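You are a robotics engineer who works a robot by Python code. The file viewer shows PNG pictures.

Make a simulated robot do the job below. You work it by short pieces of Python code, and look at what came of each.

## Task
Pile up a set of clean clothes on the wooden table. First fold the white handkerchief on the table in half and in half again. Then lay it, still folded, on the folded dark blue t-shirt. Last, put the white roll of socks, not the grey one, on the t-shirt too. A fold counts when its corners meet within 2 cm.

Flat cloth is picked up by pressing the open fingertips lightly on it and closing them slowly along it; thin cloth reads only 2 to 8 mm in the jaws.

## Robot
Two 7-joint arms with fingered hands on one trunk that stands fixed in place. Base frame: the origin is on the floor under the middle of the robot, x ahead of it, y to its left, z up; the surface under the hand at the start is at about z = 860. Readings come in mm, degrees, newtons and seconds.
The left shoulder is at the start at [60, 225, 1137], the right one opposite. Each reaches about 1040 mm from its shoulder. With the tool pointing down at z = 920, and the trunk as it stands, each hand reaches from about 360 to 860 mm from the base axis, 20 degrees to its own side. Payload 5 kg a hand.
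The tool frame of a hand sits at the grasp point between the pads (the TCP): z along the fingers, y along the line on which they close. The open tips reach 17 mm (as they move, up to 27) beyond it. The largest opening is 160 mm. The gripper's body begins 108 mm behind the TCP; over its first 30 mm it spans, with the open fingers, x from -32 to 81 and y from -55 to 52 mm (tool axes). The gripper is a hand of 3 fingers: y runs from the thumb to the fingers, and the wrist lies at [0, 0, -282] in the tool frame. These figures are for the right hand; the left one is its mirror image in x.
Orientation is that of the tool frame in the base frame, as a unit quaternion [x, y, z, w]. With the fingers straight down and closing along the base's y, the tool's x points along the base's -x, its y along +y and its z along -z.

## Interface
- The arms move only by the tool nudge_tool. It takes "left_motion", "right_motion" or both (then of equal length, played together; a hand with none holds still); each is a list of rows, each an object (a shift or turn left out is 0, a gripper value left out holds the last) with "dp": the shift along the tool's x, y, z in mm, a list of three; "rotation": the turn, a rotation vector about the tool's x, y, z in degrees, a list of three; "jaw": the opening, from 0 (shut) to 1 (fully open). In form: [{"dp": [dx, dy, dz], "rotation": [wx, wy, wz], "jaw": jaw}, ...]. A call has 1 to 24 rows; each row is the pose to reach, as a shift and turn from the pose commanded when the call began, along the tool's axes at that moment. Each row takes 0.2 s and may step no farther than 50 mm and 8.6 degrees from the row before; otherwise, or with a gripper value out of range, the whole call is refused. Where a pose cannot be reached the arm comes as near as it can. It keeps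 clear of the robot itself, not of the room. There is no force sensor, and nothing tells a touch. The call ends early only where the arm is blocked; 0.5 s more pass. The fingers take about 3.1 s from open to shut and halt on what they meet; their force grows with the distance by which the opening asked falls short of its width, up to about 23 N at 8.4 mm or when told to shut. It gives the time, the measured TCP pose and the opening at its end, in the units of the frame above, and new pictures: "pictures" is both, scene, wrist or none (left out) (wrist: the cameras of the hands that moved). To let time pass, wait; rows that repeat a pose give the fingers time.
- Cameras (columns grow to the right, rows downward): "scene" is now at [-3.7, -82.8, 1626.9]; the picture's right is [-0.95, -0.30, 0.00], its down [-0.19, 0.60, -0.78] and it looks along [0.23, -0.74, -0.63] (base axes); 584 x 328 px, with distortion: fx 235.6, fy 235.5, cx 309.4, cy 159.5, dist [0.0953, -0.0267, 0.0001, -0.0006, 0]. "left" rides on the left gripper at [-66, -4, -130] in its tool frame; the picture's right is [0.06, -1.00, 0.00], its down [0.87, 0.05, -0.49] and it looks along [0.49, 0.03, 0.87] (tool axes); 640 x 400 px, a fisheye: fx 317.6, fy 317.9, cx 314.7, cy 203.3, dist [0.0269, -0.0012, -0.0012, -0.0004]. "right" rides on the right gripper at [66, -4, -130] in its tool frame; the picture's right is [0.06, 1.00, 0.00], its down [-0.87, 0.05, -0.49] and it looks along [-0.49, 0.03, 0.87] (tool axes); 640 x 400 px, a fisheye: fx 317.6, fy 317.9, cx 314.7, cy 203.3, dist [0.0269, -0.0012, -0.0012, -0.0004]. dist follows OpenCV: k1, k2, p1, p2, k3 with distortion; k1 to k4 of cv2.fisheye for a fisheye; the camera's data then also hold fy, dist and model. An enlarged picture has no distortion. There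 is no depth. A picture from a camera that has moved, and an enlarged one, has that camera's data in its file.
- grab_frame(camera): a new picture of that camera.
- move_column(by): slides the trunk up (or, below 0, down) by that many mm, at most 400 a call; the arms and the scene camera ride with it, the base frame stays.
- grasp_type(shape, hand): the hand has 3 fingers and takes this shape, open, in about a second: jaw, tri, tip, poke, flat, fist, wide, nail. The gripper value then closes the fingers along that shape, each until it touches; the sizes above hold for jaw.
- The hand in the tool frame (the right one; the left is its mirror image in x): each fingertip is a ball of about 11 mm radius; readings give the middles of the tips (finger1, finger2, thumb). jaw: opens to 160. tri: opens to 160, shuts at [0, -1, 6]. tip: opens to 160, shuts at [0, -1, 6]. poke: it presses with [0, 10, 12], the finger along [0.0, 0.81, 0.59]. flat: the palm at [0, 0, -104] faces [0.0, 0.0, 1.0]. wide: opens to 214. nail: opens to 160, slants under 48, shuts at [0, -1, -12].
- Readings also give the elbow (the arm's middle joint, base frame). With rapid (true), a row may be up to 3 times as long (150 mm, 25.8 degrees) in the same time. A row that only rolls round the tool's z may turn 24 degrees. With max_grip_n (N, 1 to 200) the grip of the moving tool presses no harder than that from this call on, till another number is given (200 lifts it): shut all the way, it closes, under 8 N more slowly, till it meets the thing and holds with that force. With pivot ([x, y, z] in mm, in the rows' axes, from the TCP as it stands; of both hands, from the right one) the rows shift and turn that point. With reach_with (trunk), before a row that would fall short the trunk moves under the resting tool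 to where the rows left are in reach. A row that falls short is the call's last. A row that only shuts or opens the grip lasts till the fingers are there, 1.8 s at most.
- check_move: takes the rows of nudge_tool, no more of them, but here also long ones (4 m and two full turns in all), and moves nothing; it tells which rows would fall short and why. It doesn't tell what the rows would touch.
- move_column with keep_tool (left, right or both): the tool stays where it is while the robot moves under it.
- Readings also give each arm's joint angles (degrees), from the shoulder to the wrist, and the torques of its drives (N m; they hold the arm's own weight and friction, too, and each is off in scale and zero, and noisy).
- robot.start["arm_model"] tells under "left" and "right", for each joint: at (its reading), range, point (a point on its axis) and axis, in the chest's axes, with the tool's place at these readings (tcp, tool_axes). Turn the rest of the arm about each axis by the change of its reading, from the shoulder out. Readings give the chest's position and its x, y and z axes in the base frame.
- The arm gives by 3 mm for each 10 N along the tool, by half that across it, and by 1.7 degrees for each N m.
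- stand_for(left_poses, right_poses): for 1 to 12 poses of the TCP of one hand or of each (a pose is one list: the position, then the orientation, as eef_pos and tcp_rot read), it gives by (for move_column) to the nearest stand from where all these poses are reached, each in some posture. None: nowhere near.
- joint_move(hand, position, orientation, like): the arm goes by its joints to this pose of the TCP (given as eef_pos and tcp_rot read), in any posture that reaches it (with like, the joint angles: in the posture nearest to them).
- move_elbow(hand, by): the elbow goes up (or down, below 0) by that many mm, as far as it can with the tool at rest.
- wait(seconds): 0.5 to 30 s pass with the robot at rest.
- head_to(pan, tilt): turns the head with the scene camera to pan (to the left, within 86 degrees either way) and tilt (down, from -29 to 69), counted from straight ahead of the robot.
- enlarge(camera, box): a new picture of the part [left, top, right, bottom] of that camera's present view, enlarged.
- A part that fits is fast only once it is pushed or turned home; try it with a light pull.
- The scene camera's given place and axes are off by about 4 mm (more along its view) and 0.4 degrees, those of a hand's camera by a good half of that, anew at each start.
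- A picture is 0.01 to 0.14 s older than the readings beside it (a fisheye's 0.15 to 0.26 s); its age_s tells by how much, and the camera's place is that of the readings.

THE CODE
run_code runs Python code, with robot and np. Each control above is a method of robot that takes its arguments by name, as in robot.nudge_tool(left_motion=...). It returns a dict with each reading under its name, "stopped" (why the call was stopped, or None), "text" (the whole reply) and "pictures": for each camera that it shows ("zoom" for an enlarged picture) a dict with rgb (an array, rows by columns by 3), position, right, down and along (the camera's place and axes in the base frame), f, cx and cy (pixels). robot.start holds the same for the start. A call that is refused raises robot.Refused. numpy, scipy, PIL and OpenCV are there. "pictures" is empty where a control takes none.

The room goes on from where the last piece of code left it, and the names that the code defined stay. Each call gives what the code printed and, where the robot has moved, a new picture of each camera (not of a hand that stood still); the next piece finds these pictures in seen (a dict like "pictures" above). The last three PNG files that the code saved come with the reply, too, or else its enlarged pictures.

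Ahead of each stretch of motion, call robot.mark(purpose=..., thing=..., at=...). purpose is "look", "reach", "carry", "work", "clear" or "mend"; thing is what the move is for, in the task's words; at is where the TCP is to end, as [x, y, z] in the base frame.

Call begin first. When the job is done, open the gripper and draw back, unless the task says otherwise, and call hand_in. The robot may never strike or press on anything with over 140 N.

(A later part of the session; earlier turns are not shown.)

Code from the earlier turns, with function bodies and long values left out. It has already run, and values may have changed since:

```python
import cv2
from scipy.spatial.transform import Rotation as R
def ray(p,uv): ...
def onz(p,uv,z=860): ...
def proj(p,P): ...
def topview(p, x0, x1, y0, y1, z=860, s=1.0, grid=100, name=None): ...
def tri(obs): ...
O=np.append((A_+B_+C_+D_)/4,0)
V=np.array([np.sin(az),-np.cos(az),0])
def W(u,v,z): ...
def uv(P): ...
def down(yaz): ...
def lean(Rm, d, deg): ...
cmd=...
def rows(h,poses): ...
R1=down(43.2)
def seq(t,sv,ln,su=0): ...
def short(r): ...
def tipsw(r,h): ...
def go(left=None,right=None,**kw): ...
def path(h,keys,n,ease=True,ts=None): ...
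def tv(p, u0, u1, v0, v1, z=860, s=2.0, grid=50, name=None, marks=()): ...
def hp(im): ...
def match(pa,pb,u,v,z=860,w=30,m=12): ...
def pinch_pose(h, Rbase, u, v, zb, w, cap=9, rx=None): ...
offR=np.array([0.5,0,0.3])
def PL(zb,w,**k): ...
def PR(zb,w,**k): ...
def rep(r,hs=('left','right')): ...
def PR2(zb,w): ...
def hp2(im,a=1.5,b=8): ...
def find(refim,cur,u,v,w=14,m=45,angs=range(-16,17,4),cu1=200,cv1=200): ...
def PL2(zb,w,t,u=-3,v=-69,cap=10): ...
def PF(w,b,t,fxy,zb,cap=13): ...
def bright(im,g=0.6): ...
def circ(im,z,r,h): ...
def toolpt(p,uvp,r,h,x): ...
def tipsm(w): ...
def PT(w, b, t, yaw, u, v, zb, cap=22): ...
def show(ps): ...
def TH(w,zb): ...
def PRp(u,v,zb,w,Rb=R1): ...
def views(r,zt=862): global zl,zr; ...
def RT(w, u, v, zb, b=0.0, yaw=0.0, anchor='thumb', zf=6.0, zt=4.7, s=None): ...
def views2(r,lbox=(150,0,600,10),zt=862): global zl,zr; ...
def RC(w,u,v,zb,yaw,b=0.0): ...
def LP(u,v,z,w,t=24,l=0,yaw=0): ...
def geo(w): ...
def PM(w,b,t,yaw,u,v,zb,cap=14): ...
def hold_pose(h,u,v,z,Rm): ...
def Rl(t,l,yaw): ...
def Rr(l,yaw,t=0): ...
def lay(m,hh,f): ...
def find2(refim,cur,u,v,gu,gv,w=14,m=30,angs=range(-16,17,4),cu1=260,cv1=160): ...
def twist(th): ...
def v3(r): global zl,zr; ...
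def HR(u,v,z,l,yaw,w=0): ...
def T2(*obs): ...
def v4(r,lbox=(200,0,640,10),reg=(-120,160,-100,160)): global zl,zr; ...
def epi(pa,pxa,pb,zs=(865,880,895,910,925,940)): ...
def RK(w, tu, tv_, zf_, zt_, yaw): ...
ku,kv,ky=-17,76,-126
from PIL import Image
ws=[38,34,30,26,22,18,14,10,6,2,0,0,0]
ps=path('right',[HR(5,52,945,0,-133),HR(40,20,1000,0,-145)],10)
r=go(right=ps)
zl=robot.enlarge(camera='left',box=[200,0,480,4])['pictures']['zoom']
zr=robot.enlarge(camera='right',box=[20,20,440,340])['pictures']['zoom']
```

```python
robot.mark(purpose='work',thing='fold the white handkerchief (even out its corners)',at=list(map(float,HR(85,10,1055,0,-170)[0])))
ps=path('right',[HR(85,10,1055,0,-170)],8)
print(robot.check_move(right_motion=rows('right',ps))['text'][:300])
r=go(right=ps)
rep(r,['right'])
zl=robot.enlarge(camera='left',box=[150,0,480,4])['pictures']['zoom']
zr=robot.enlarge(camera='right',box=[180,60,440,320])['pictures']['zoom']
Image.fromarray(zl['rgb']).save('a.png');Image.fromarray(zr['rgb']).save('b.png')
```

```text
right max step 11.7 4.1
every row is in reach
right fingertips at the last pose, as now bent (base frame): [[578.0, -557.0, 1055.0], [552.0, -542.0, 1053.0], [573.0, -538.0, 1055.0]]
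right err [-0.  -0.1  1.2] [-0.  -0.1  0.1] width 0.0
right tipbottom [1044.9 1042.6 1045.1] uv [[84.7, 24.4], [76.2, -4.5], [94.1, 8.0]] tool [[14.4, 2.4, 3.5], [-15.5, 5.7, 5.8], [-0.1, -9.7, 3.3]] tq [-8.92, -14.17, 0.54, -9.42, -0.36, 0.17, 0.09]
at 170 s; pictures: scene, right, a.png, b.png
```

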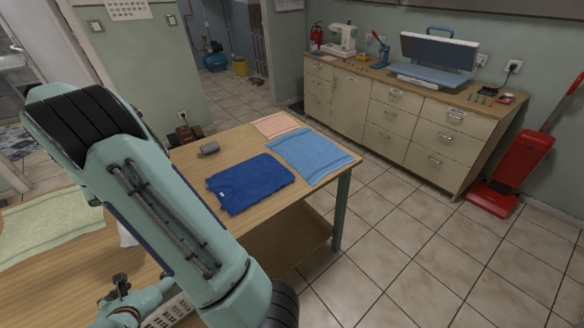

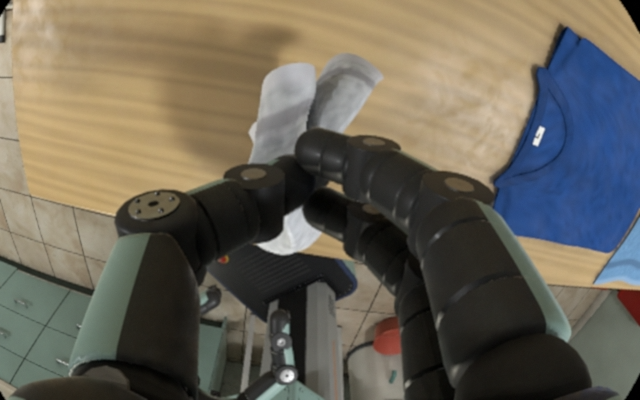

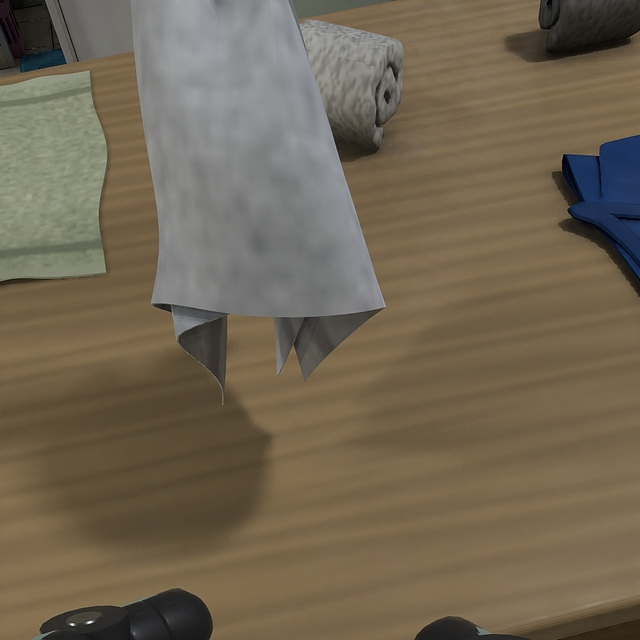

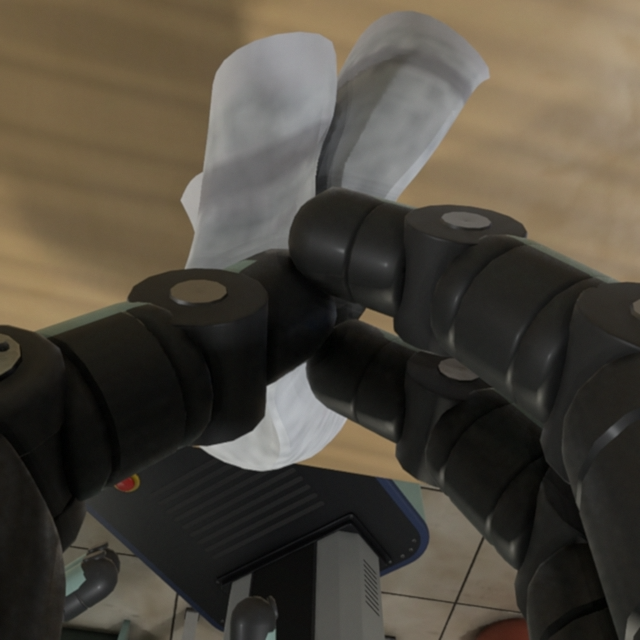

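```python
zs=robot.enlarge(camera='scene',box=[90,190,170,270])['pictures']['zoom']
Image.fromarray(zs['rgb']).save('a.png')
print('left cam',uv(zl['position']),zl['position'][2])
for nm,px in dict(D=(151,302),A=(222,405),B=(278,375),C=(304,380),F=(385,307)).items():
    d=ray(zl,px)
    d=d[1] if isinstance(d,tuple) else d
    c=np.array(zl['position'])
    out=[]
    for v in (-30,-10,10,30):
        t=(v-(c-O)@V)/(d@V);P=c+t*d
        out.append((uv(P).tolist(),round(P[2])))
    print(nm,out)
```

```text
left cam [ 117.6 -276.2] 1081.9
Traceback (most recent call last):
  File "code84", line 11, in <module>
    out.append((uv(P).tolist(),round(P[2])))
                                     ~^^^
IndexError: index 2 is out of bounds for axis 0 with size 1
at 171 s; pictures: a.png
```

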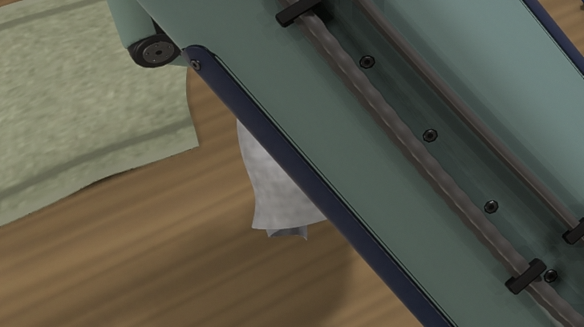

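```python
print('D',tri([(zl,(151,302)),(zs,(252,229))]))
for nm,px in dict(D=(151,302),A=(222,405),B=(278,375),C=(304,380),F=(385,307)).items():
    d=np.ravel(ray(zl,px))
    c=np.array(zl['position'])
    out=[]
    for v in (-30,-10,10,30):
        t=(v-(c-O)@V)/(d@V);P=c+t*d
        out.append((np.ravel(uv(P)).tolist(),round(P[2])))
    print(nm,out)
```

```text
D (array([ 565.1, -457.5,  960.8]), [0.9, 0.9])
D [([146.0, -30.0], 946), ([148.3, -10.0], 935), ([150.6, 10.0], 924), ([152.9, 30.0], 913)]
A [([127.2, -30.0], 892), ([128.0, -10.0], 876), ([128.8, 10.0], 861), ([129.6, 30.0], 845)]
B [([94.5, -30.0], 902), ([92.7, -10.0], 887), ([90.8, 10.0], 873), ([88.9, 30.0], 858)]
C [([80.9, -30.0], 896), ([77.9, -10.0], 881), ([74.9, 10.0], 866), ([71.9, 30.0], 851)]
F [([38.1, -30.0], 925), ([31.7, -10.0], 912), ([25.2, 10.0], 900), ([18.7, 30.0], 887)]
at 171 s; pictures: none, as the robot has not moved
```

```python
k1=HR(165,10,1052,40,-176)
ps1=path('right',[k1],10)
print(robot.check_move(right_motion=rows('right',ps1))['text'][:400])
sv=list(cmd['right']);cmd['right']=list(k1)
ps2=path('right',[HR(110,10,995,42,-178),HR(30,10,930,42,-180),HR(-55,10,888,32,-180)],14)
cmd['right']=sv
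print(robot.check_move(right_motion=rows('right',ps1+ps2))['text'][:600])
```

```text
right max step 10.2 5.3
every row is in reach
right fingertips at the last pose, as now bent (base frame): [[636.0, -503.0, 1051.0], [613.0, -483.0, 1046.0], [631.0, -486.0, 1058.0]]
right max step 26.3 2.5
every row is in reach
right fingertips at the last pose, as now bent (base frame): [[475.0, -654.0, 886.0], [452.0, -633.0, 883.0], [472.0, -636.0, 893.0]]
at 171 s; pictures: scene
```

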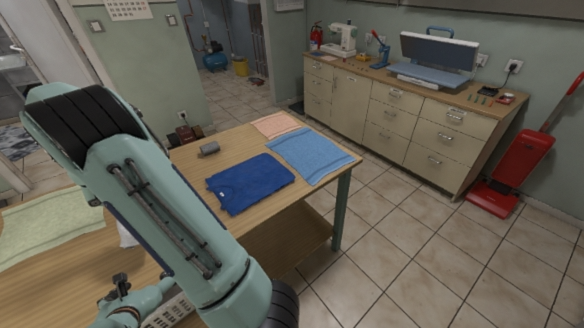

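```python
robot.mark(purpose='work',thing='fold the white handkerchief (lay it quartered on the table)',at=list(map(float,ps2[-1][0])))
r=go(right=ps1+ps2)
rep(r,['right'])
zl=robot.enlarge(camera='left',box=[200,0,480,4])['pictures']['zoom']
zr=robot.enlarge(camera='right',box=[20,20,440,340])['pictures']['zoom']
Image.fromarray(zl['rgb']).save('a.png');Image.fromarray(zr['rgb']).save('b.png')
```

```text
right err [ 0.5 -0.3 -0.4] [ 0.2 -0.1  0.1] width 0.0
right tipbottom [875.  871.4 881.7] uv [[-57.2, 24.6], [-58.8, -5.3], [-47.1, 10.1]] tool [[14.4, 2.4, 3.5], [-15.5, 5.7, 5.8], [-0.1, -9.7, 3.3]] tq [-6.62, -17.15, -0.07, -6.8, 0.41, 0.97, 0.19]
at 177 s; pictures: scene, right, a.png, b.png
```

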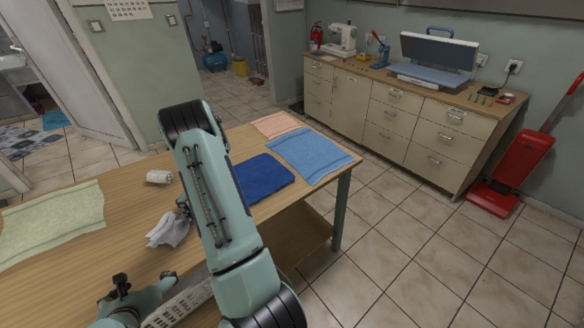

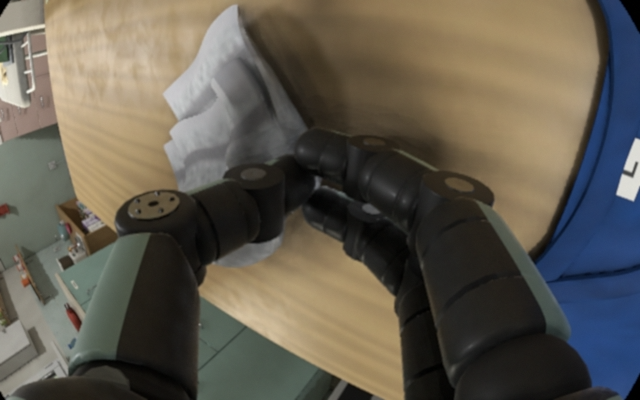

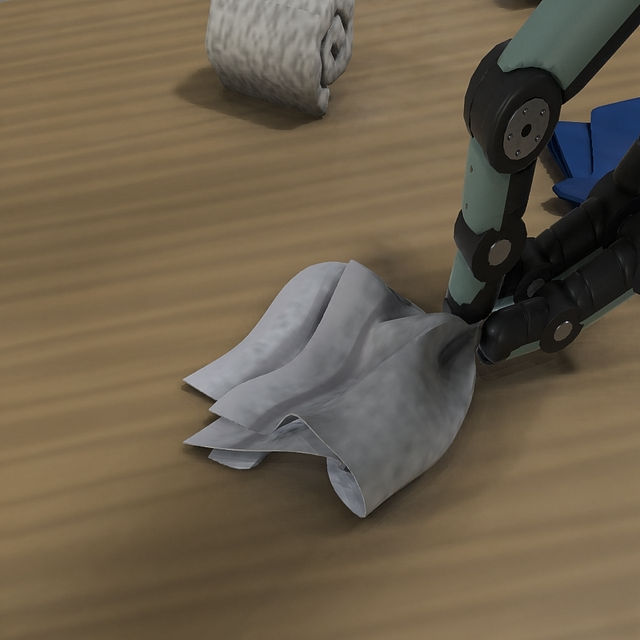

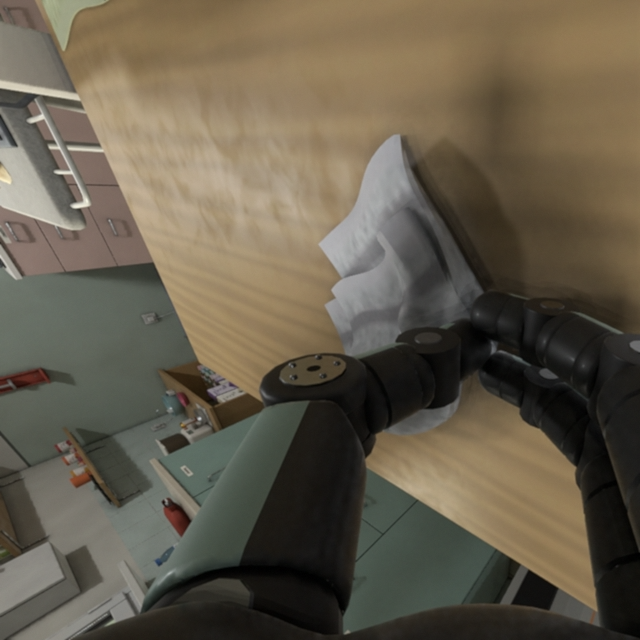

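```python
zs=robot.enlarge(camera='scene',box=[130,195,210,260])['pictures']['zoom']
zl2=robot.enlarge(camera='left',box=[275,0,435,4])['pictures']['zoom']
Image.fromarray(zs['rgb']).save('a.png');Image.fromarray(zl2['rgb']).save('b.png')
for nm,px in dict(B=(183,380),D=(210,408),A=(184,443),C=(208,457),F=(362,517),E1=(350,262)).items():
    print(nm,[uv(onz(zl,px,z)).tolist() for z in (862,875,890)])
tv(zl,-100,200,-120,160,z=866,s=2.4,name='c.png');
```

```text
B [[[99.2, 33.2]], [[100.3, 14.9]], [[101.6, -6.2]]]
D [[[89.1, 8.5]], [[90.7, -8.3]], [[92.7, -27.8]]]
A [[[106.7, -12.3]], [[107.4, -27.9]], [[108.1, -45.9]]]
C [[[96.6, -25.1]], [[97.8, -39.9]], [[99.2, -57.0]]]
F [[[32.7, -82.2]], [[37.7, -93.7]], [[43.5, -106.9]]]
E1 [[[-13.6, 103.0]], [[-5.9, 80.6]], [[3.1, 54.8]]]
at 177 s; pictures: a.png, b.png, c.png
```

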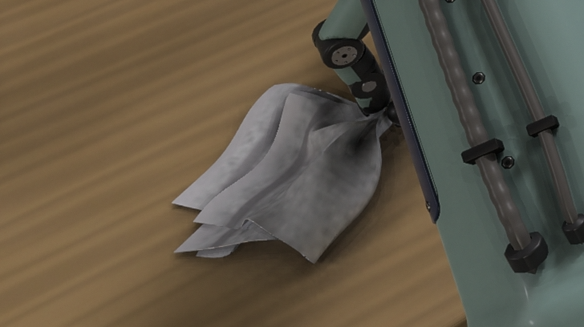

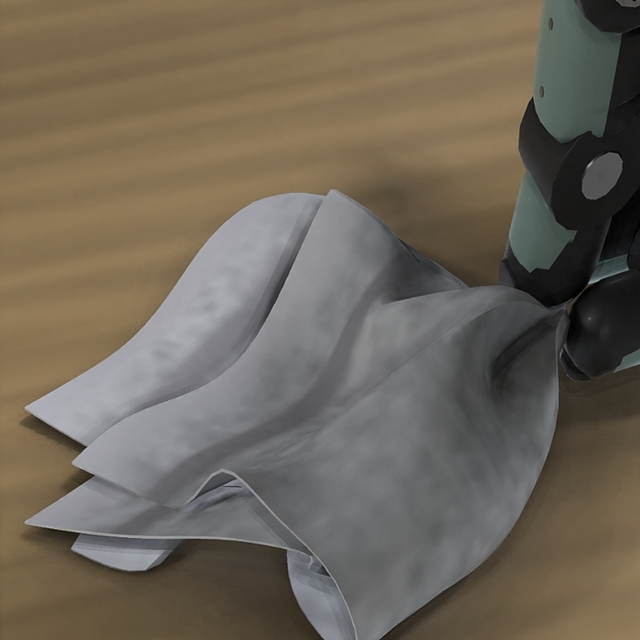

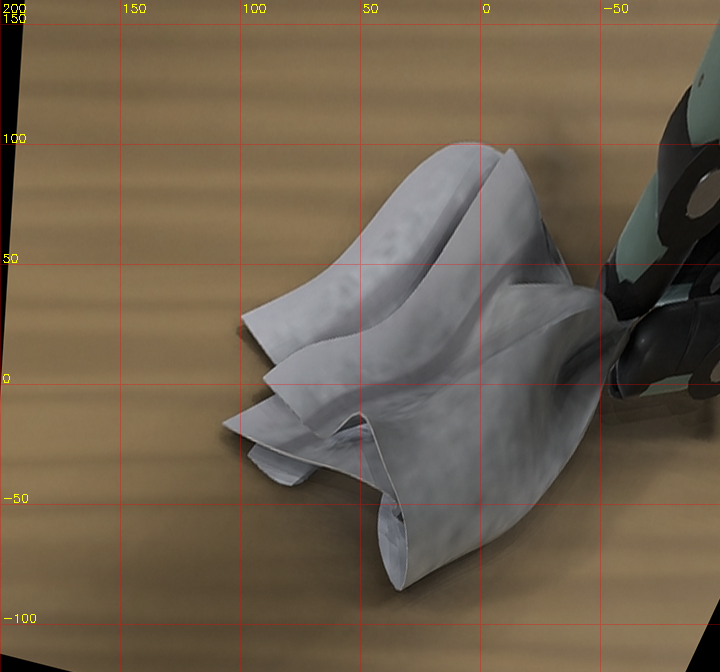

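```python
kA=HR(-60,10,893,30,-180,w=20)
kB=HR(-66,10,925,24,-175,w=36)
kC=RC(90,70,5,950,-95)
robot.mark(purpose='clear',thing='white handkerchief',at=list(map(float,kB[0])))
ps=[HR(-56,10,888,32,-180,w=7),HR(-57,10,890,31,-180,w=14),kA,HR(-63,10,900,29,-180,w=26),HR(-66,10,912,27,-178,w=31),kB]
r=go(right=ps)
robot.mark(purpose='reach',thing='loose corners of the white handkerchief',at=list(map(float,kC[0])))
ps=path('right',[HR(-30,10,965,12,-145,w=60),kC],14)
r=go(right=ps)
rep(r,['right'])
zl=robot.enlarge(camera='left',box=[250,0,450,4])['pictures']['zoom']
zr=robot.enlarge(camera='right',box=[100,0,540,400])['pictures']['zoom']
Image.fromarray(zl['rgb']).save('a.png');Image.fromarray(zr['rgb']).save('b.png')
tv(zr,-100,170,-120,140,z=866,s=2.6,name='c.png');
```

```text
right err [ 0.2 -0.7  1.7] [-0.  -0.  -0.3] width 32.8
right max step 14.6 7.9
right err [ 1.3 -0.8  0.5] [0.1 0.1 0.1] width 88.5
right tipbottom [949.9 950.1 949.6] uv [[80.1, 61.6], [50.3, 59.9], [75.6, -49.7]] tool [[14.8, 54.4, 6.0], [-15.1, 55.3, 5.9], [0.8, -56.1, 5.4]] tq [-9.27, -14.56, 2.82, -8.59, -0.15, 0.12, 0.12]
at 182 s; pictures: scene, right, a.png, b.png, c.png
```

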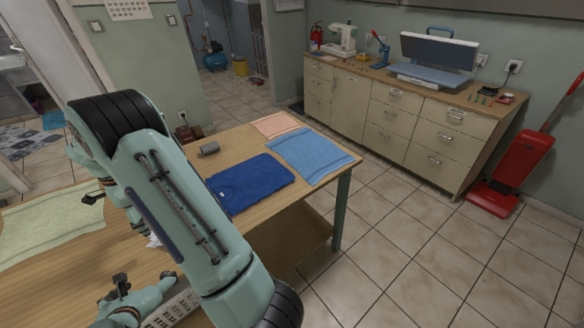

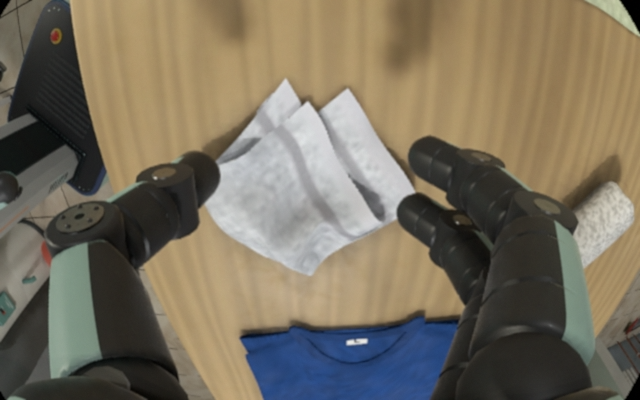

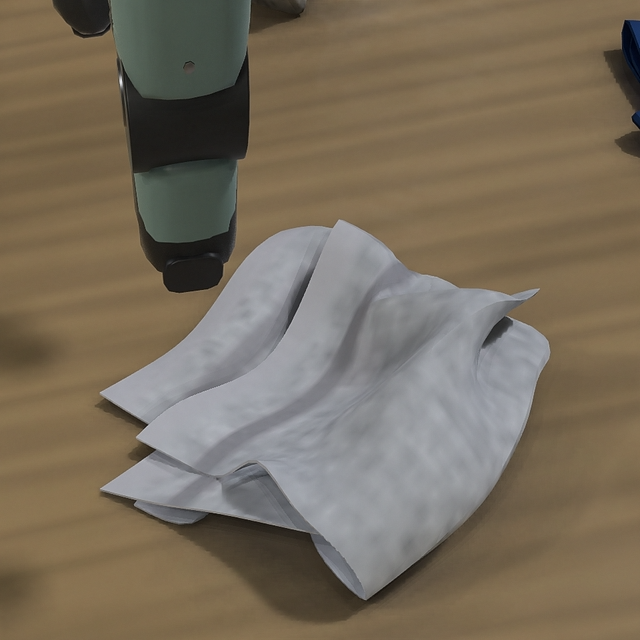

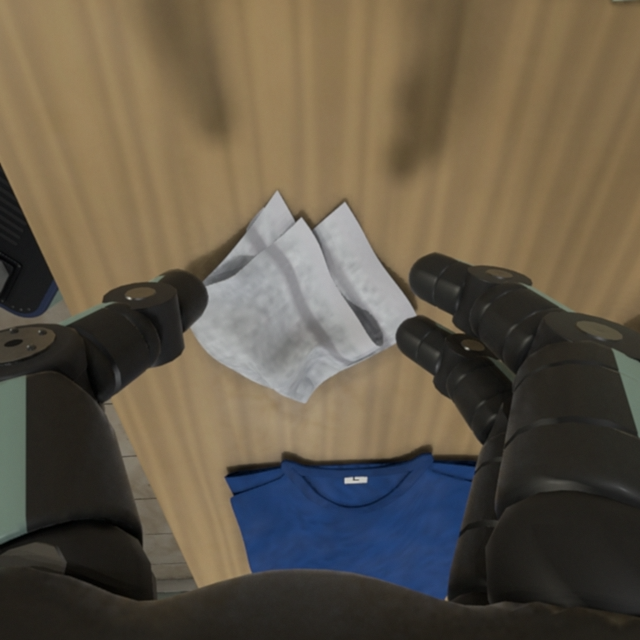

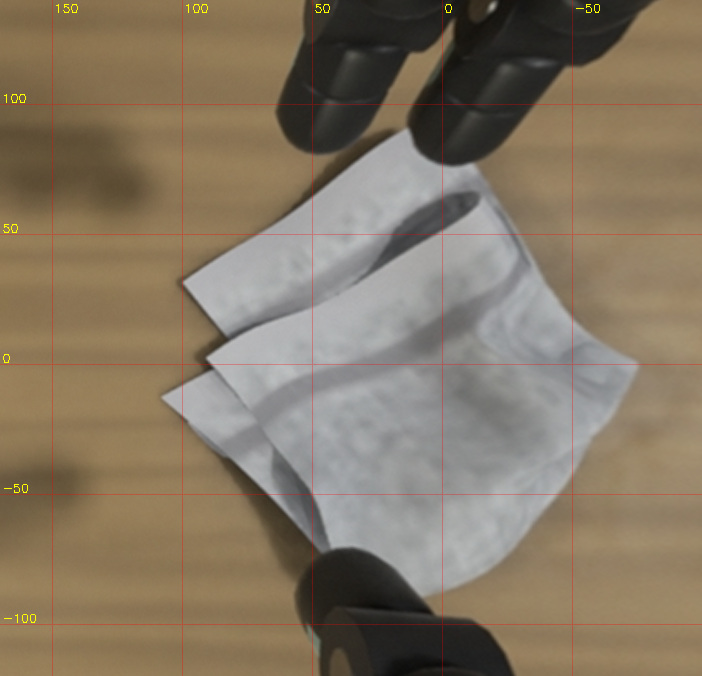

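```python
def T2(a,b):
    X,e=tri([(zl,a),(zr,b)]);return np.ravel(uv(X)).tolist(),X[2],e
for nm,a,b in [('B',(100,393),(345,201)),('D',(137,438),(302,216)),('A',(100,490),(277,190)),('Et',(339,220),(381,342))]:
    print(nm,T2(a,b))
zl2=robot.enlarge(camera='left',box=[275,0,355,60])['pictures']['zoom']
zr2=robot.enlarge(camera='right',box=[220,60,400,220])['pictures']['zoom']
Image.fromarray(zl2['rgb']).save('a.png');Image.fromarray(zr2['rgb']).save('b.png')
for px in [(134,504),(165,522),(190,523),(207,514)]:
    print(px,[uv(onz(zl,px,z)).tolist() for z in (862,868,875)])
```

```text
B ([99.0, 32.3], np.float64(863.1), [0.8, 0.8])
D ([90.3, 3.3], np.float64(864.9), [0.8, 0.8])
A ([107.1, -13.0], np.float64(860.8), [0.4, 0.4])
Et ([2.1, 59.7], np.float64(888.1), [0.9, 0.9])
(134, 504) [[[96.2, -24.1]], [[96.8, -30.9]], [[97.5, -39.0]]]
(165, 522) [[[87.4, -35.2]], [[88.2, -41.7]], [[89.2, -49.4]]]
(190, 523) [[[79.1, -37.9]], [[80.1, -44.4]], [[81.4, -52.0]]]
(207, 514) [[[72.5, -35.5]], [[73.7, -42.0]], [[75.2, -49.7]]]
at 182 s; pictures: a.png, b.png
```

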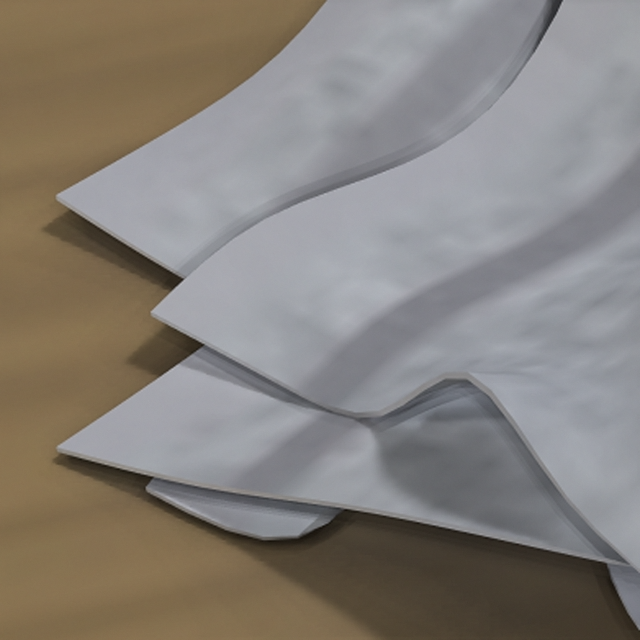

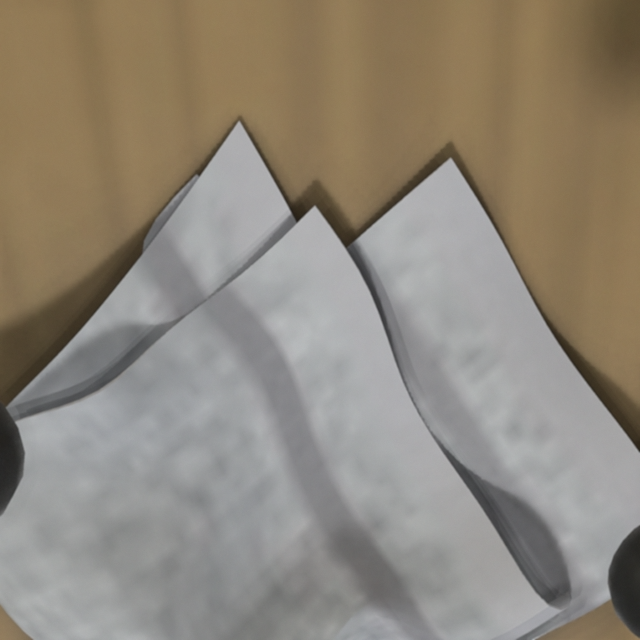

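```python
from scipy.optimize import least_squares
def TW(f,zf_,t,zt_,phi,which=-1,x0=None):
    # one finger (which=-1 finger2, +1 finger1) over f, thumb over t; undersides zf_,zt_; phi lean about the closing axis (raises the other finger)
    Pf=W(f[0],f[1],zf_+11);Pt=W(t[0],t[1],zt_+11)
    def mk(x):
        w,yaw,a=x;s,zf,zt=geo(w)
        Rm=R.from_rotvec([0,0,np.radians(yaw)])*R1*R.from_rotvec([np.radians(a),0,0])*R.from_rotvec([0,np.radians(-phi*which),0])
        return Rm,np.array([15*which,s/2,zf]),np.array([0.4,-s/2,zt])
    def res(x):
        Rm,ff,th=mk(x);return Rm.apply(ff-th)-(Pf-Pt)
    d=np.array(f,float)-np.array(t,float)
    y0=-np.degrees(np.arctan2(d[1],d[0]))
    if y0>70:y0-=360
    x=least_squares(res,[max(np.linalg.norm(d)-22,3),y0,0],bounds=([0,-400,-30],[160,400,30])).x
    Rm,ff,th=mk(x)
    other=Rm.apply(ff*np.array([-1,1,1])-ff)+Pf
    TW.info=(x.round(1),np.ravel(uv(other)),round(other[2]-11,1))
    return (Pf-Rm.apply(ff)-offR,Rm,x[0]/160)
f0=(73,44);t0=(83,-30)
p=TW(f0,860,t0,862,18);print(TW.info)
p=TW(f0,860,(82,8),862,18);print(TW.info)
pu=TW(f0,882,t0,884,18)
print(robot.check_move(right_motion=rows('right',[pu]))['text'])
tv(zr,30,130,-60,70,z=863,s=5,grid=10,name='c.png',marks=[f0,t0]);
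```

```text
(array([ 51.4, -86.7,  -3.1]), array([101.5,  41.9]), np.float64(869.3))
(array([ 21.4, -81.6,  -7.3]), array([101.1,  38.7]), np.float64(869.2))
every row is in reach
right fingertips at the last pose, as now bent (base frame): [[615.0, -571.0, 903.0], [595.0, -592.0, 894.0], [524.0, -505.0, 894.0]]
at 182 s; pictures: scene, c.png
```

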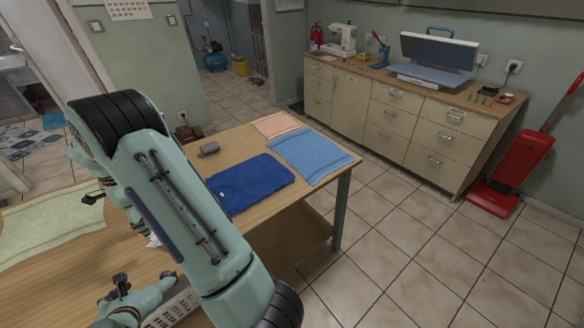

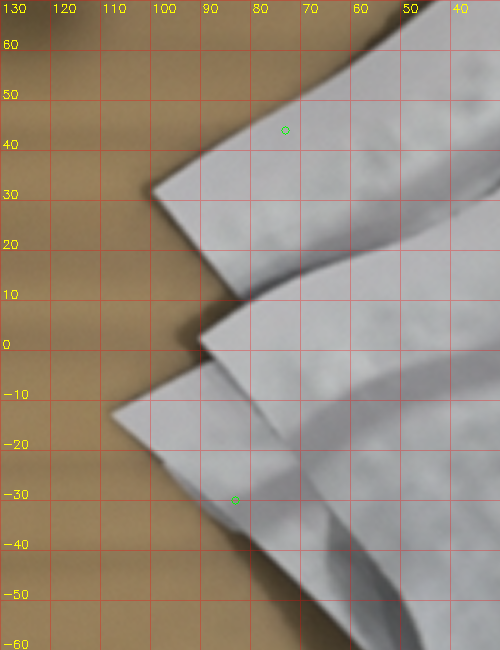

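```python
ph=12
pu=TW(f0,880,t0,882,ph);pd=TW(f0,860,t0,862,ph)
robot.mark(purpose='reach',thing='loose corners of the white handkerchief',at=list(map(float,pd[0])))
ps=path('right',[pu,pd],10,ts=[0,0.65,1])
r=go(right=ps)
rep(r,['right'])
def look(lb=(265,0,385,70),reg=(0,140,-70,80),s=4.6,z=864):
    global zl,zr
    zl=robot.enlarge(camera='left',box=list(lb))['pictures']['zoom']
    zr=robot.enlarge(camera='right',box=[140,20,500,330])['pictures']['zoom']
    Image.fromarray(zl['rgb']).save('a.png');Image.fromarray(zr['rgb']).save('b.png')
    tv(zr,*reg,z=z,s=s,grid=10,name='c.png',marks=uv(tipsw(r,'right')))
look()
```

```text
right max step 13.4 3.0
right err [ 0.4 -1.3  2.5] [-0.2 -0.  -0.1] width 51.1
right tipbottom [868.5 861.7 863.8] uv [[102.3, 41.8], [71.2, 42.7], [81.3, -30.0]] tool [[16.1, 35.6, 6.1], [-15.7, 34.3, 6.3], [-0.4, -37.5, 4.8]] tq [-8.29, -14.13, 3.51, -5.42, 0.02, 0.48, 0.08]
at 185 s; pictures: scene, right, a.png, b.png, c.png
```

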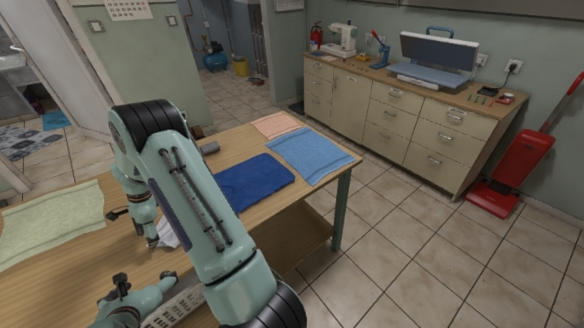

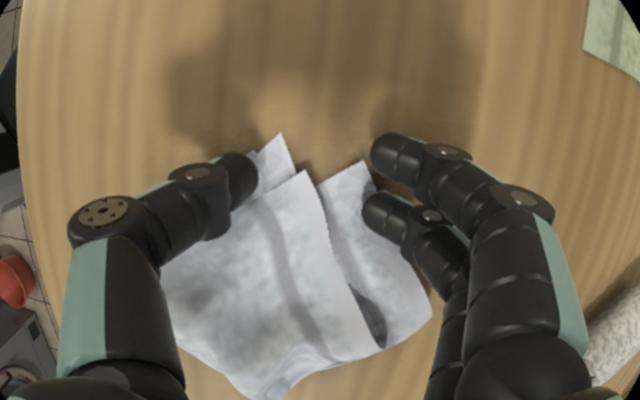

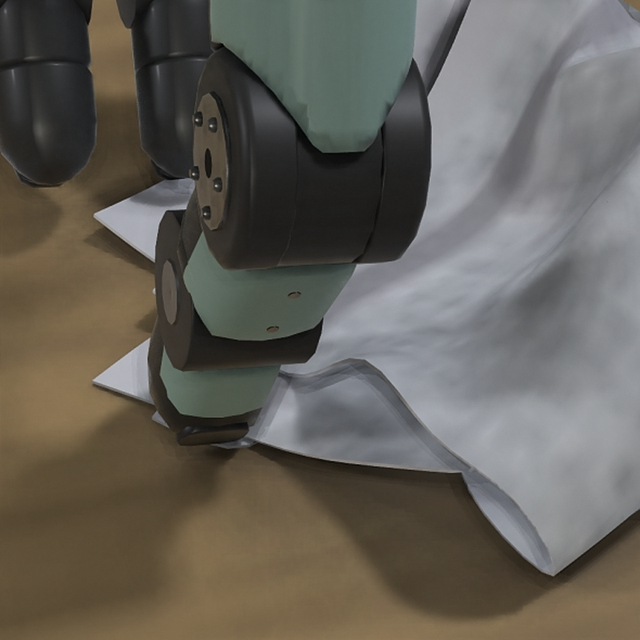

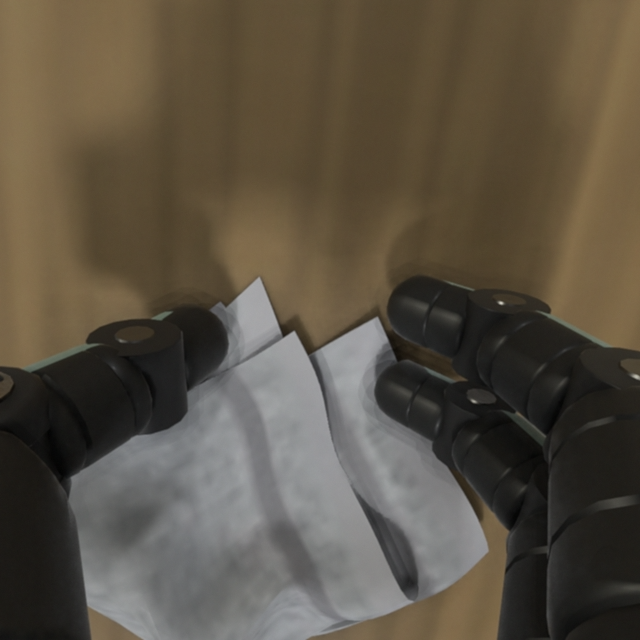

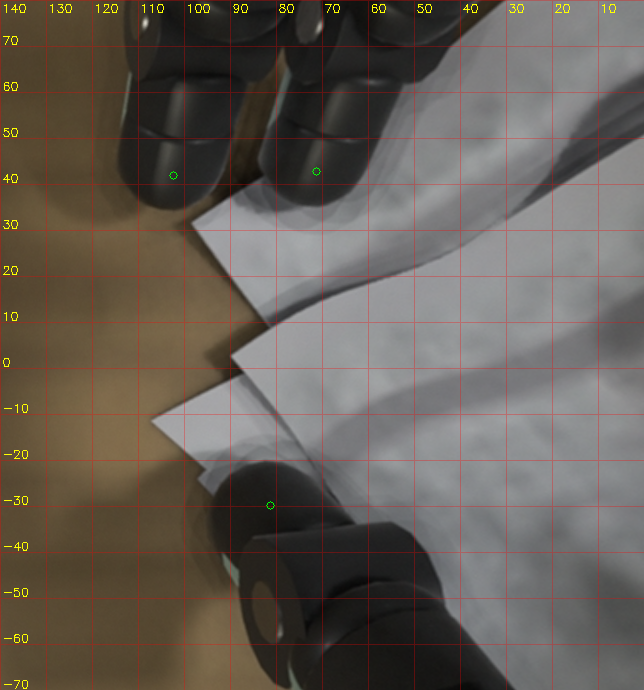

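```python
robot.mark(purpose='work',thing='fold the white handkerchief (bring its corners together)',at=list(map(float,TW(f0,860,(82,6),862,ph)[0])))
ps=[TW(f0,860,(83,v),862,ph) for v in np.linspace(-30,-6,7)[1:]]
r=go(right=ps)
rep(r,['right']);look()
```

```text
right err [ 0.9 -0.4  2.7] [0.4 0.1 0.1] width 27.1
right tipbottom [868.6 862.3 864.1] uv [[102.1, 39.9], [73.5, 40.4], [82.2, -4.3]] tool [[15.0, 22.9, 5.0], [-14.2, 20.3, 5.1], [-0.6, -23.2, 4.1]] tq [-8.16, -16.13, 3.67, -6.77, -0.25, -0.01, -0.03]
at 187 s; pictures: scene, right, a.png, b.png, c.png
```

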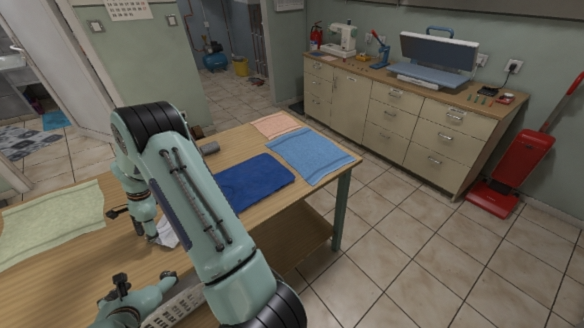

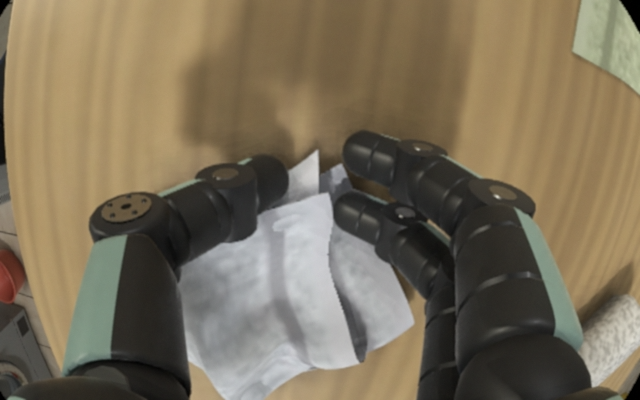

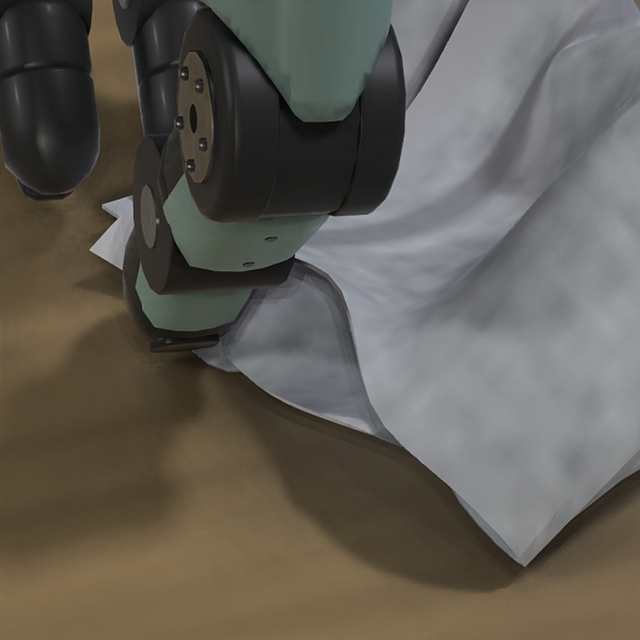

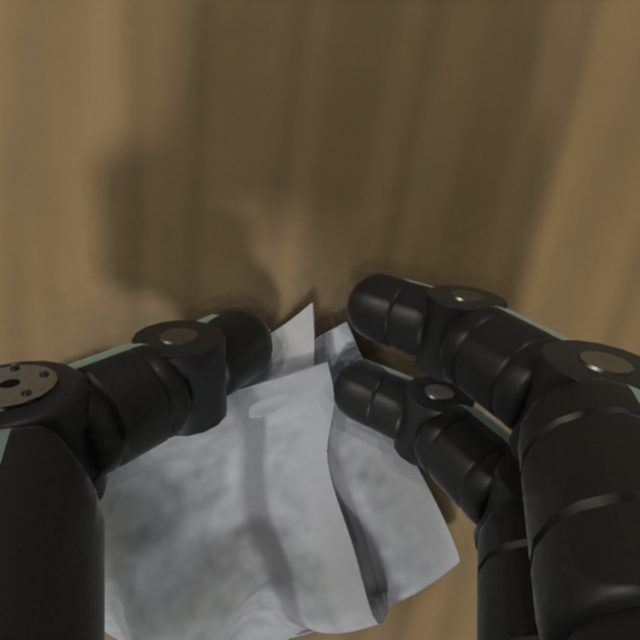

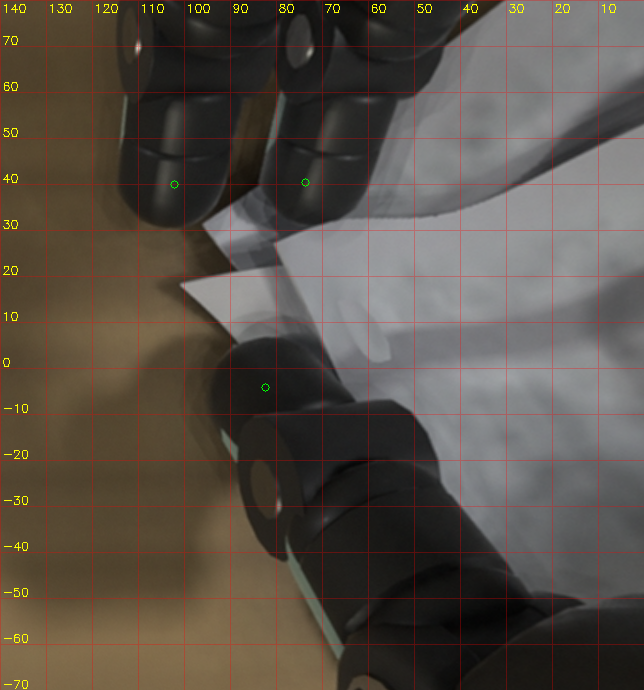

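```python
ps=[TW(f0,860,(83,v),862,ph) for v in np.linspace(-6,5,4)[1:]]
r=go(right=ps)
rep(r,['right']);look()
```

```text
right err [ 1.5 -1.2  2.7] [0.  0.  0.3] width 20.4
right tipbottom [867.9 862.2 864.9] uv [[101.9, 40.7], [73.8, 47.0], [82.5, 6.8]] tool [[14.8, 17.8, 5.4], [-14.5, 20.0, 5.2], [0.1, -18.4, 2.7]] tq [-7.64, -14.82, 2.82, -4.84, -0.21, 0.76, 0.2]
at 188 s; pictures: scene, right, a.png, b.png, c.png
```

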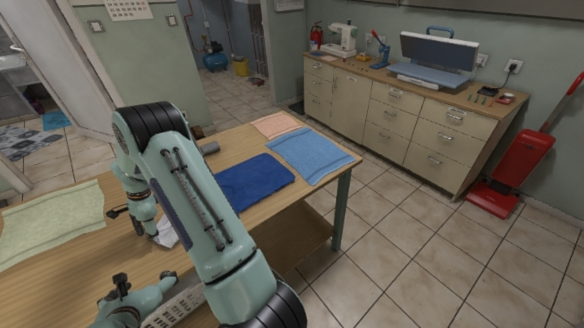

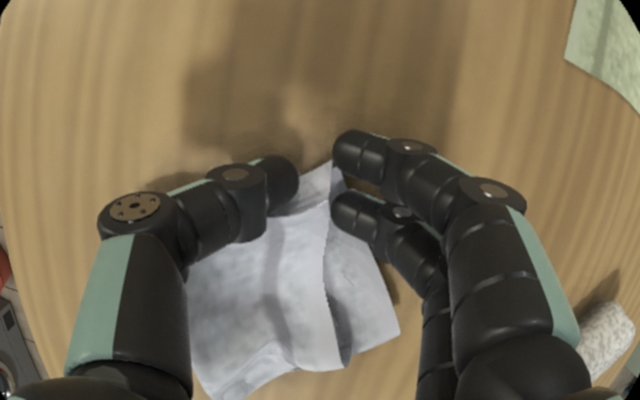

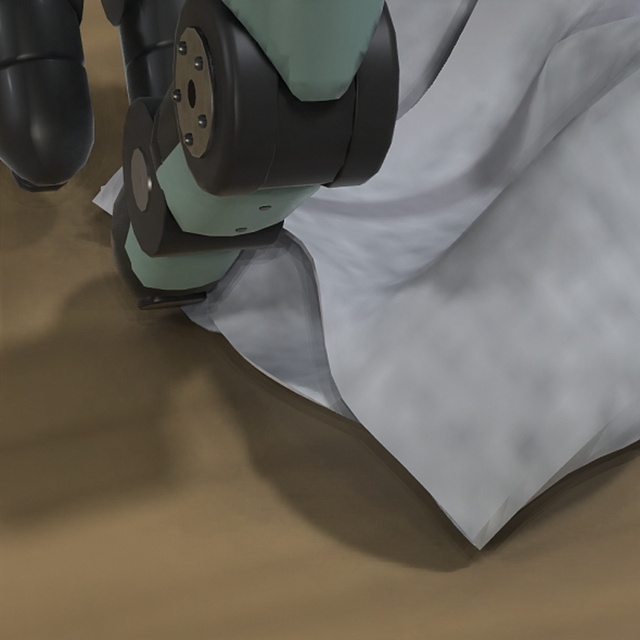

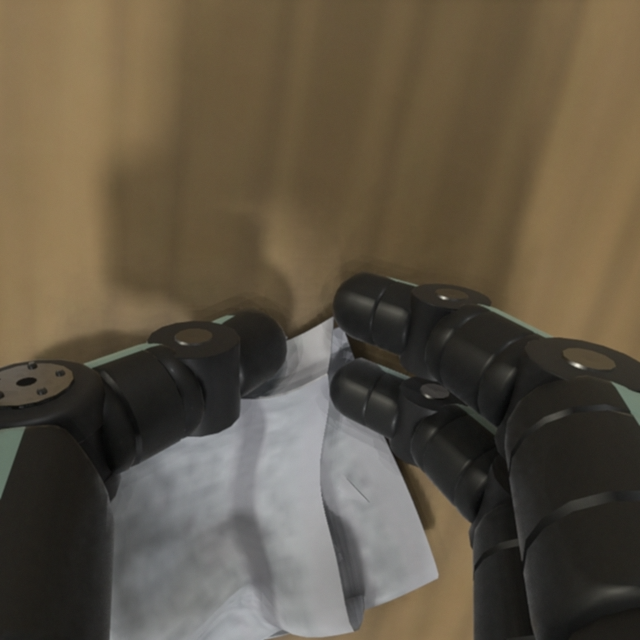

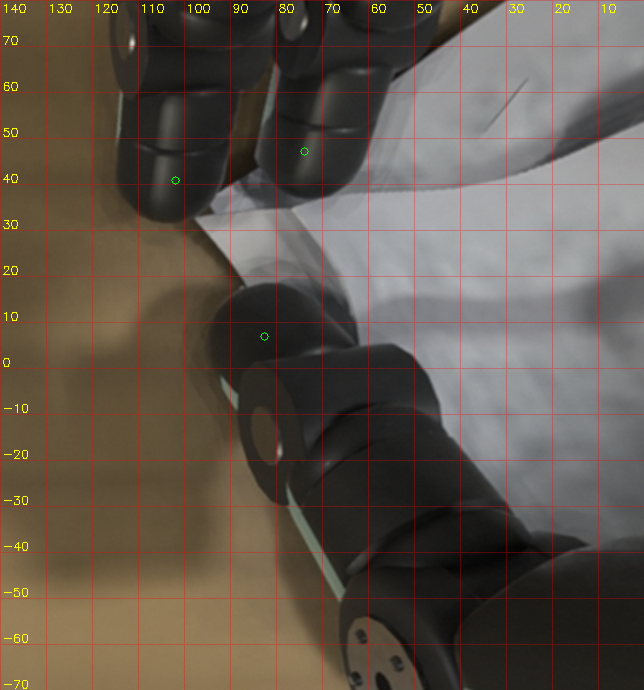

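```python
ps=[TW(f0,860,(83,8),862,ph),TW(f0,860,(83,11),862,ph),TW(f0,861,(83,11),863,ph)]
r=go(right=ps)
rep(r,['right'])
robot.mark(purpose='clear',thing='white handkerchief',at=list(map(float,TW((76,52),900,(92,-2),902,6)[0])))
ps=[TW(f0,866,(83,11),868,ph),TW((73,46),873,(85,9),875,ph),TW((75,50),885,(88,3),887,10),TW((78,56),897,(92,-4),898,7),TW((82,62),906,(96,-10),906,4)]
r=go(right=ps)
rep(r,['right']);look(lb=(255,0,405,10),reg=(-20,140,-70,100),s=4)
```

```text
right err [1.4 0.4 3.7] [ 0.1  0.1 -0.2] width 19.1
right tipbottom [869.7 864.1 864.7] uv [[104.0, 43.9], [74.8, 49.1], [83.9, 6.8]] tool [[15.2, 19.8, 6.0], [-15.0, 20.3, 5.4], [0.6, -20.1, 4.3]] tq [-6.59, -13.93, 2.66, -5.27, -0.8, 0.28, 0.05]
right err [ 0.9 -1.2  0.1] [-0.1 -0.2 -0.1] width 48.1
right tipbottom [907.9 904.7 904.9] uv [[111.4, 61.3], [81.7, 62.0], [95.4, -9.2]] tool [[15.1, 34.6, 6.0], [-14.8, 34.7, 7.1], [0.2, -36.2, 5.4]] tq [-9.6, -15.81, 2.87, -7.69, -0.27, 0.3, 0.13]
at 191 s; pictures: scene, right, a.png, b.png, c.png
```

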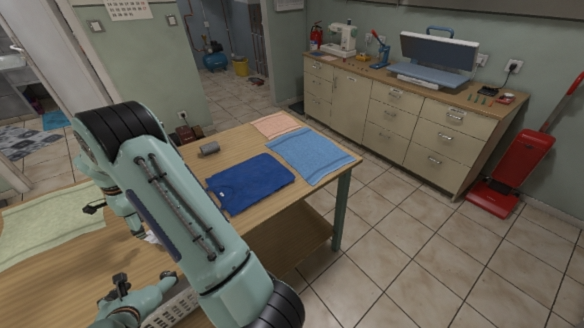

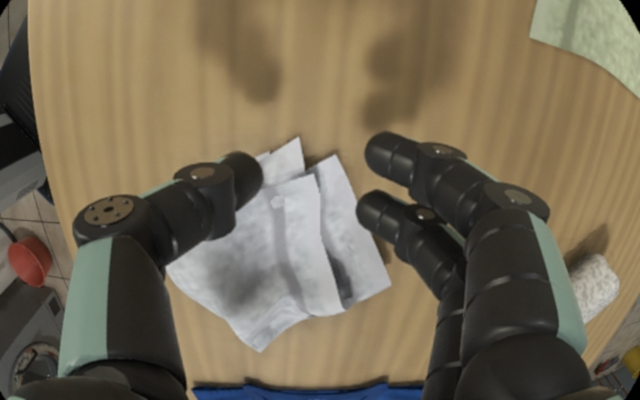

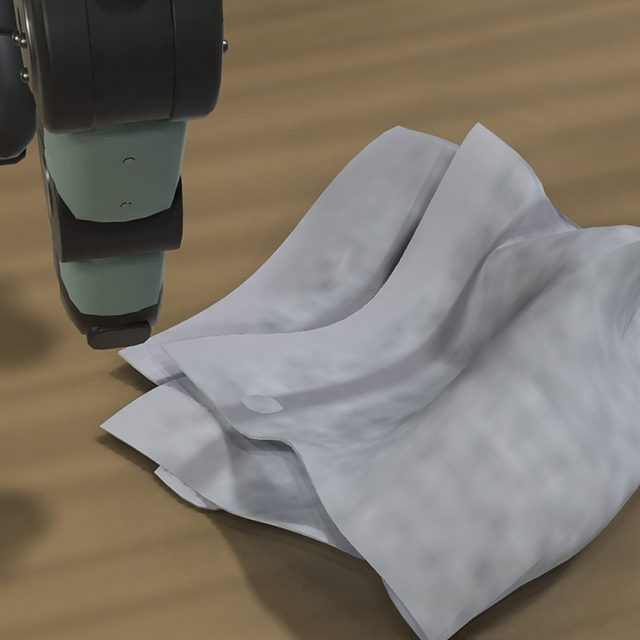

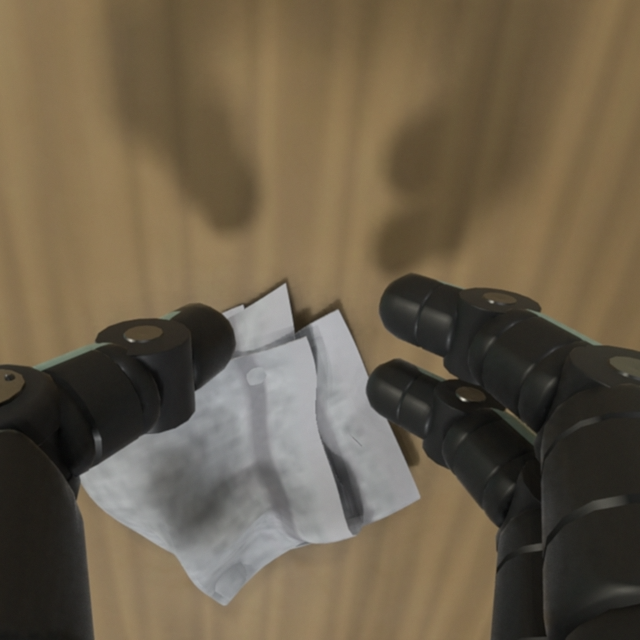

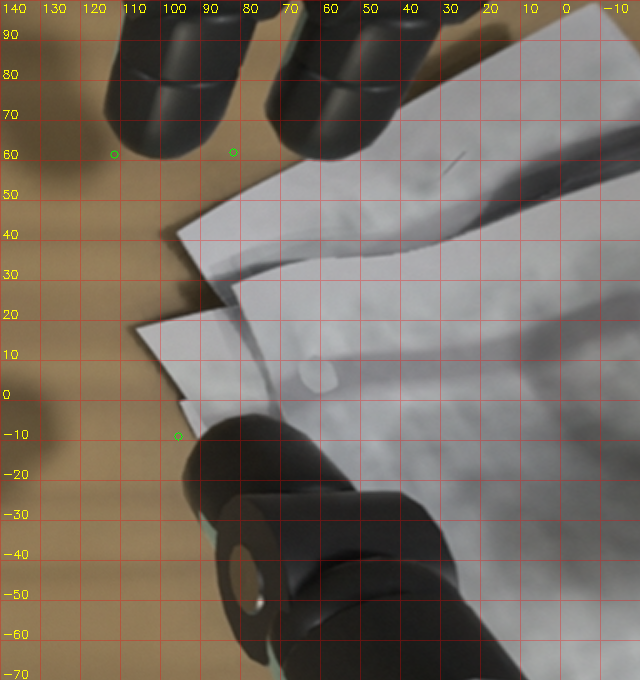

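```python
zl=robot.enlarge(camera='left',box=[270,0,450,4])['pictures']['zoom']
zr=robot.enlarge(camera='right',box=[150,110,410,370])['pictures']['zoom']
def enh(im,lo=60,hi=200):
    return np.clip((im.astype(float)-lo)/(hi-lo)*255,0,255).astype(np.uint8)
Image.fromarray(cv2.resize(enh(zl['rgb']),None,fx=1.5,fy=1.5,interpolation=cv2.INTER_CUBIC)).save('a.png');Image.fromarray(cv2.resize(enh(zr['rgb']),None,fx=1.5,fy=1.5,interpolation=cv2.INTER_CUBIC)).save('b.png')
```

```text
at 191 s; pictures: a.png, b.png
```

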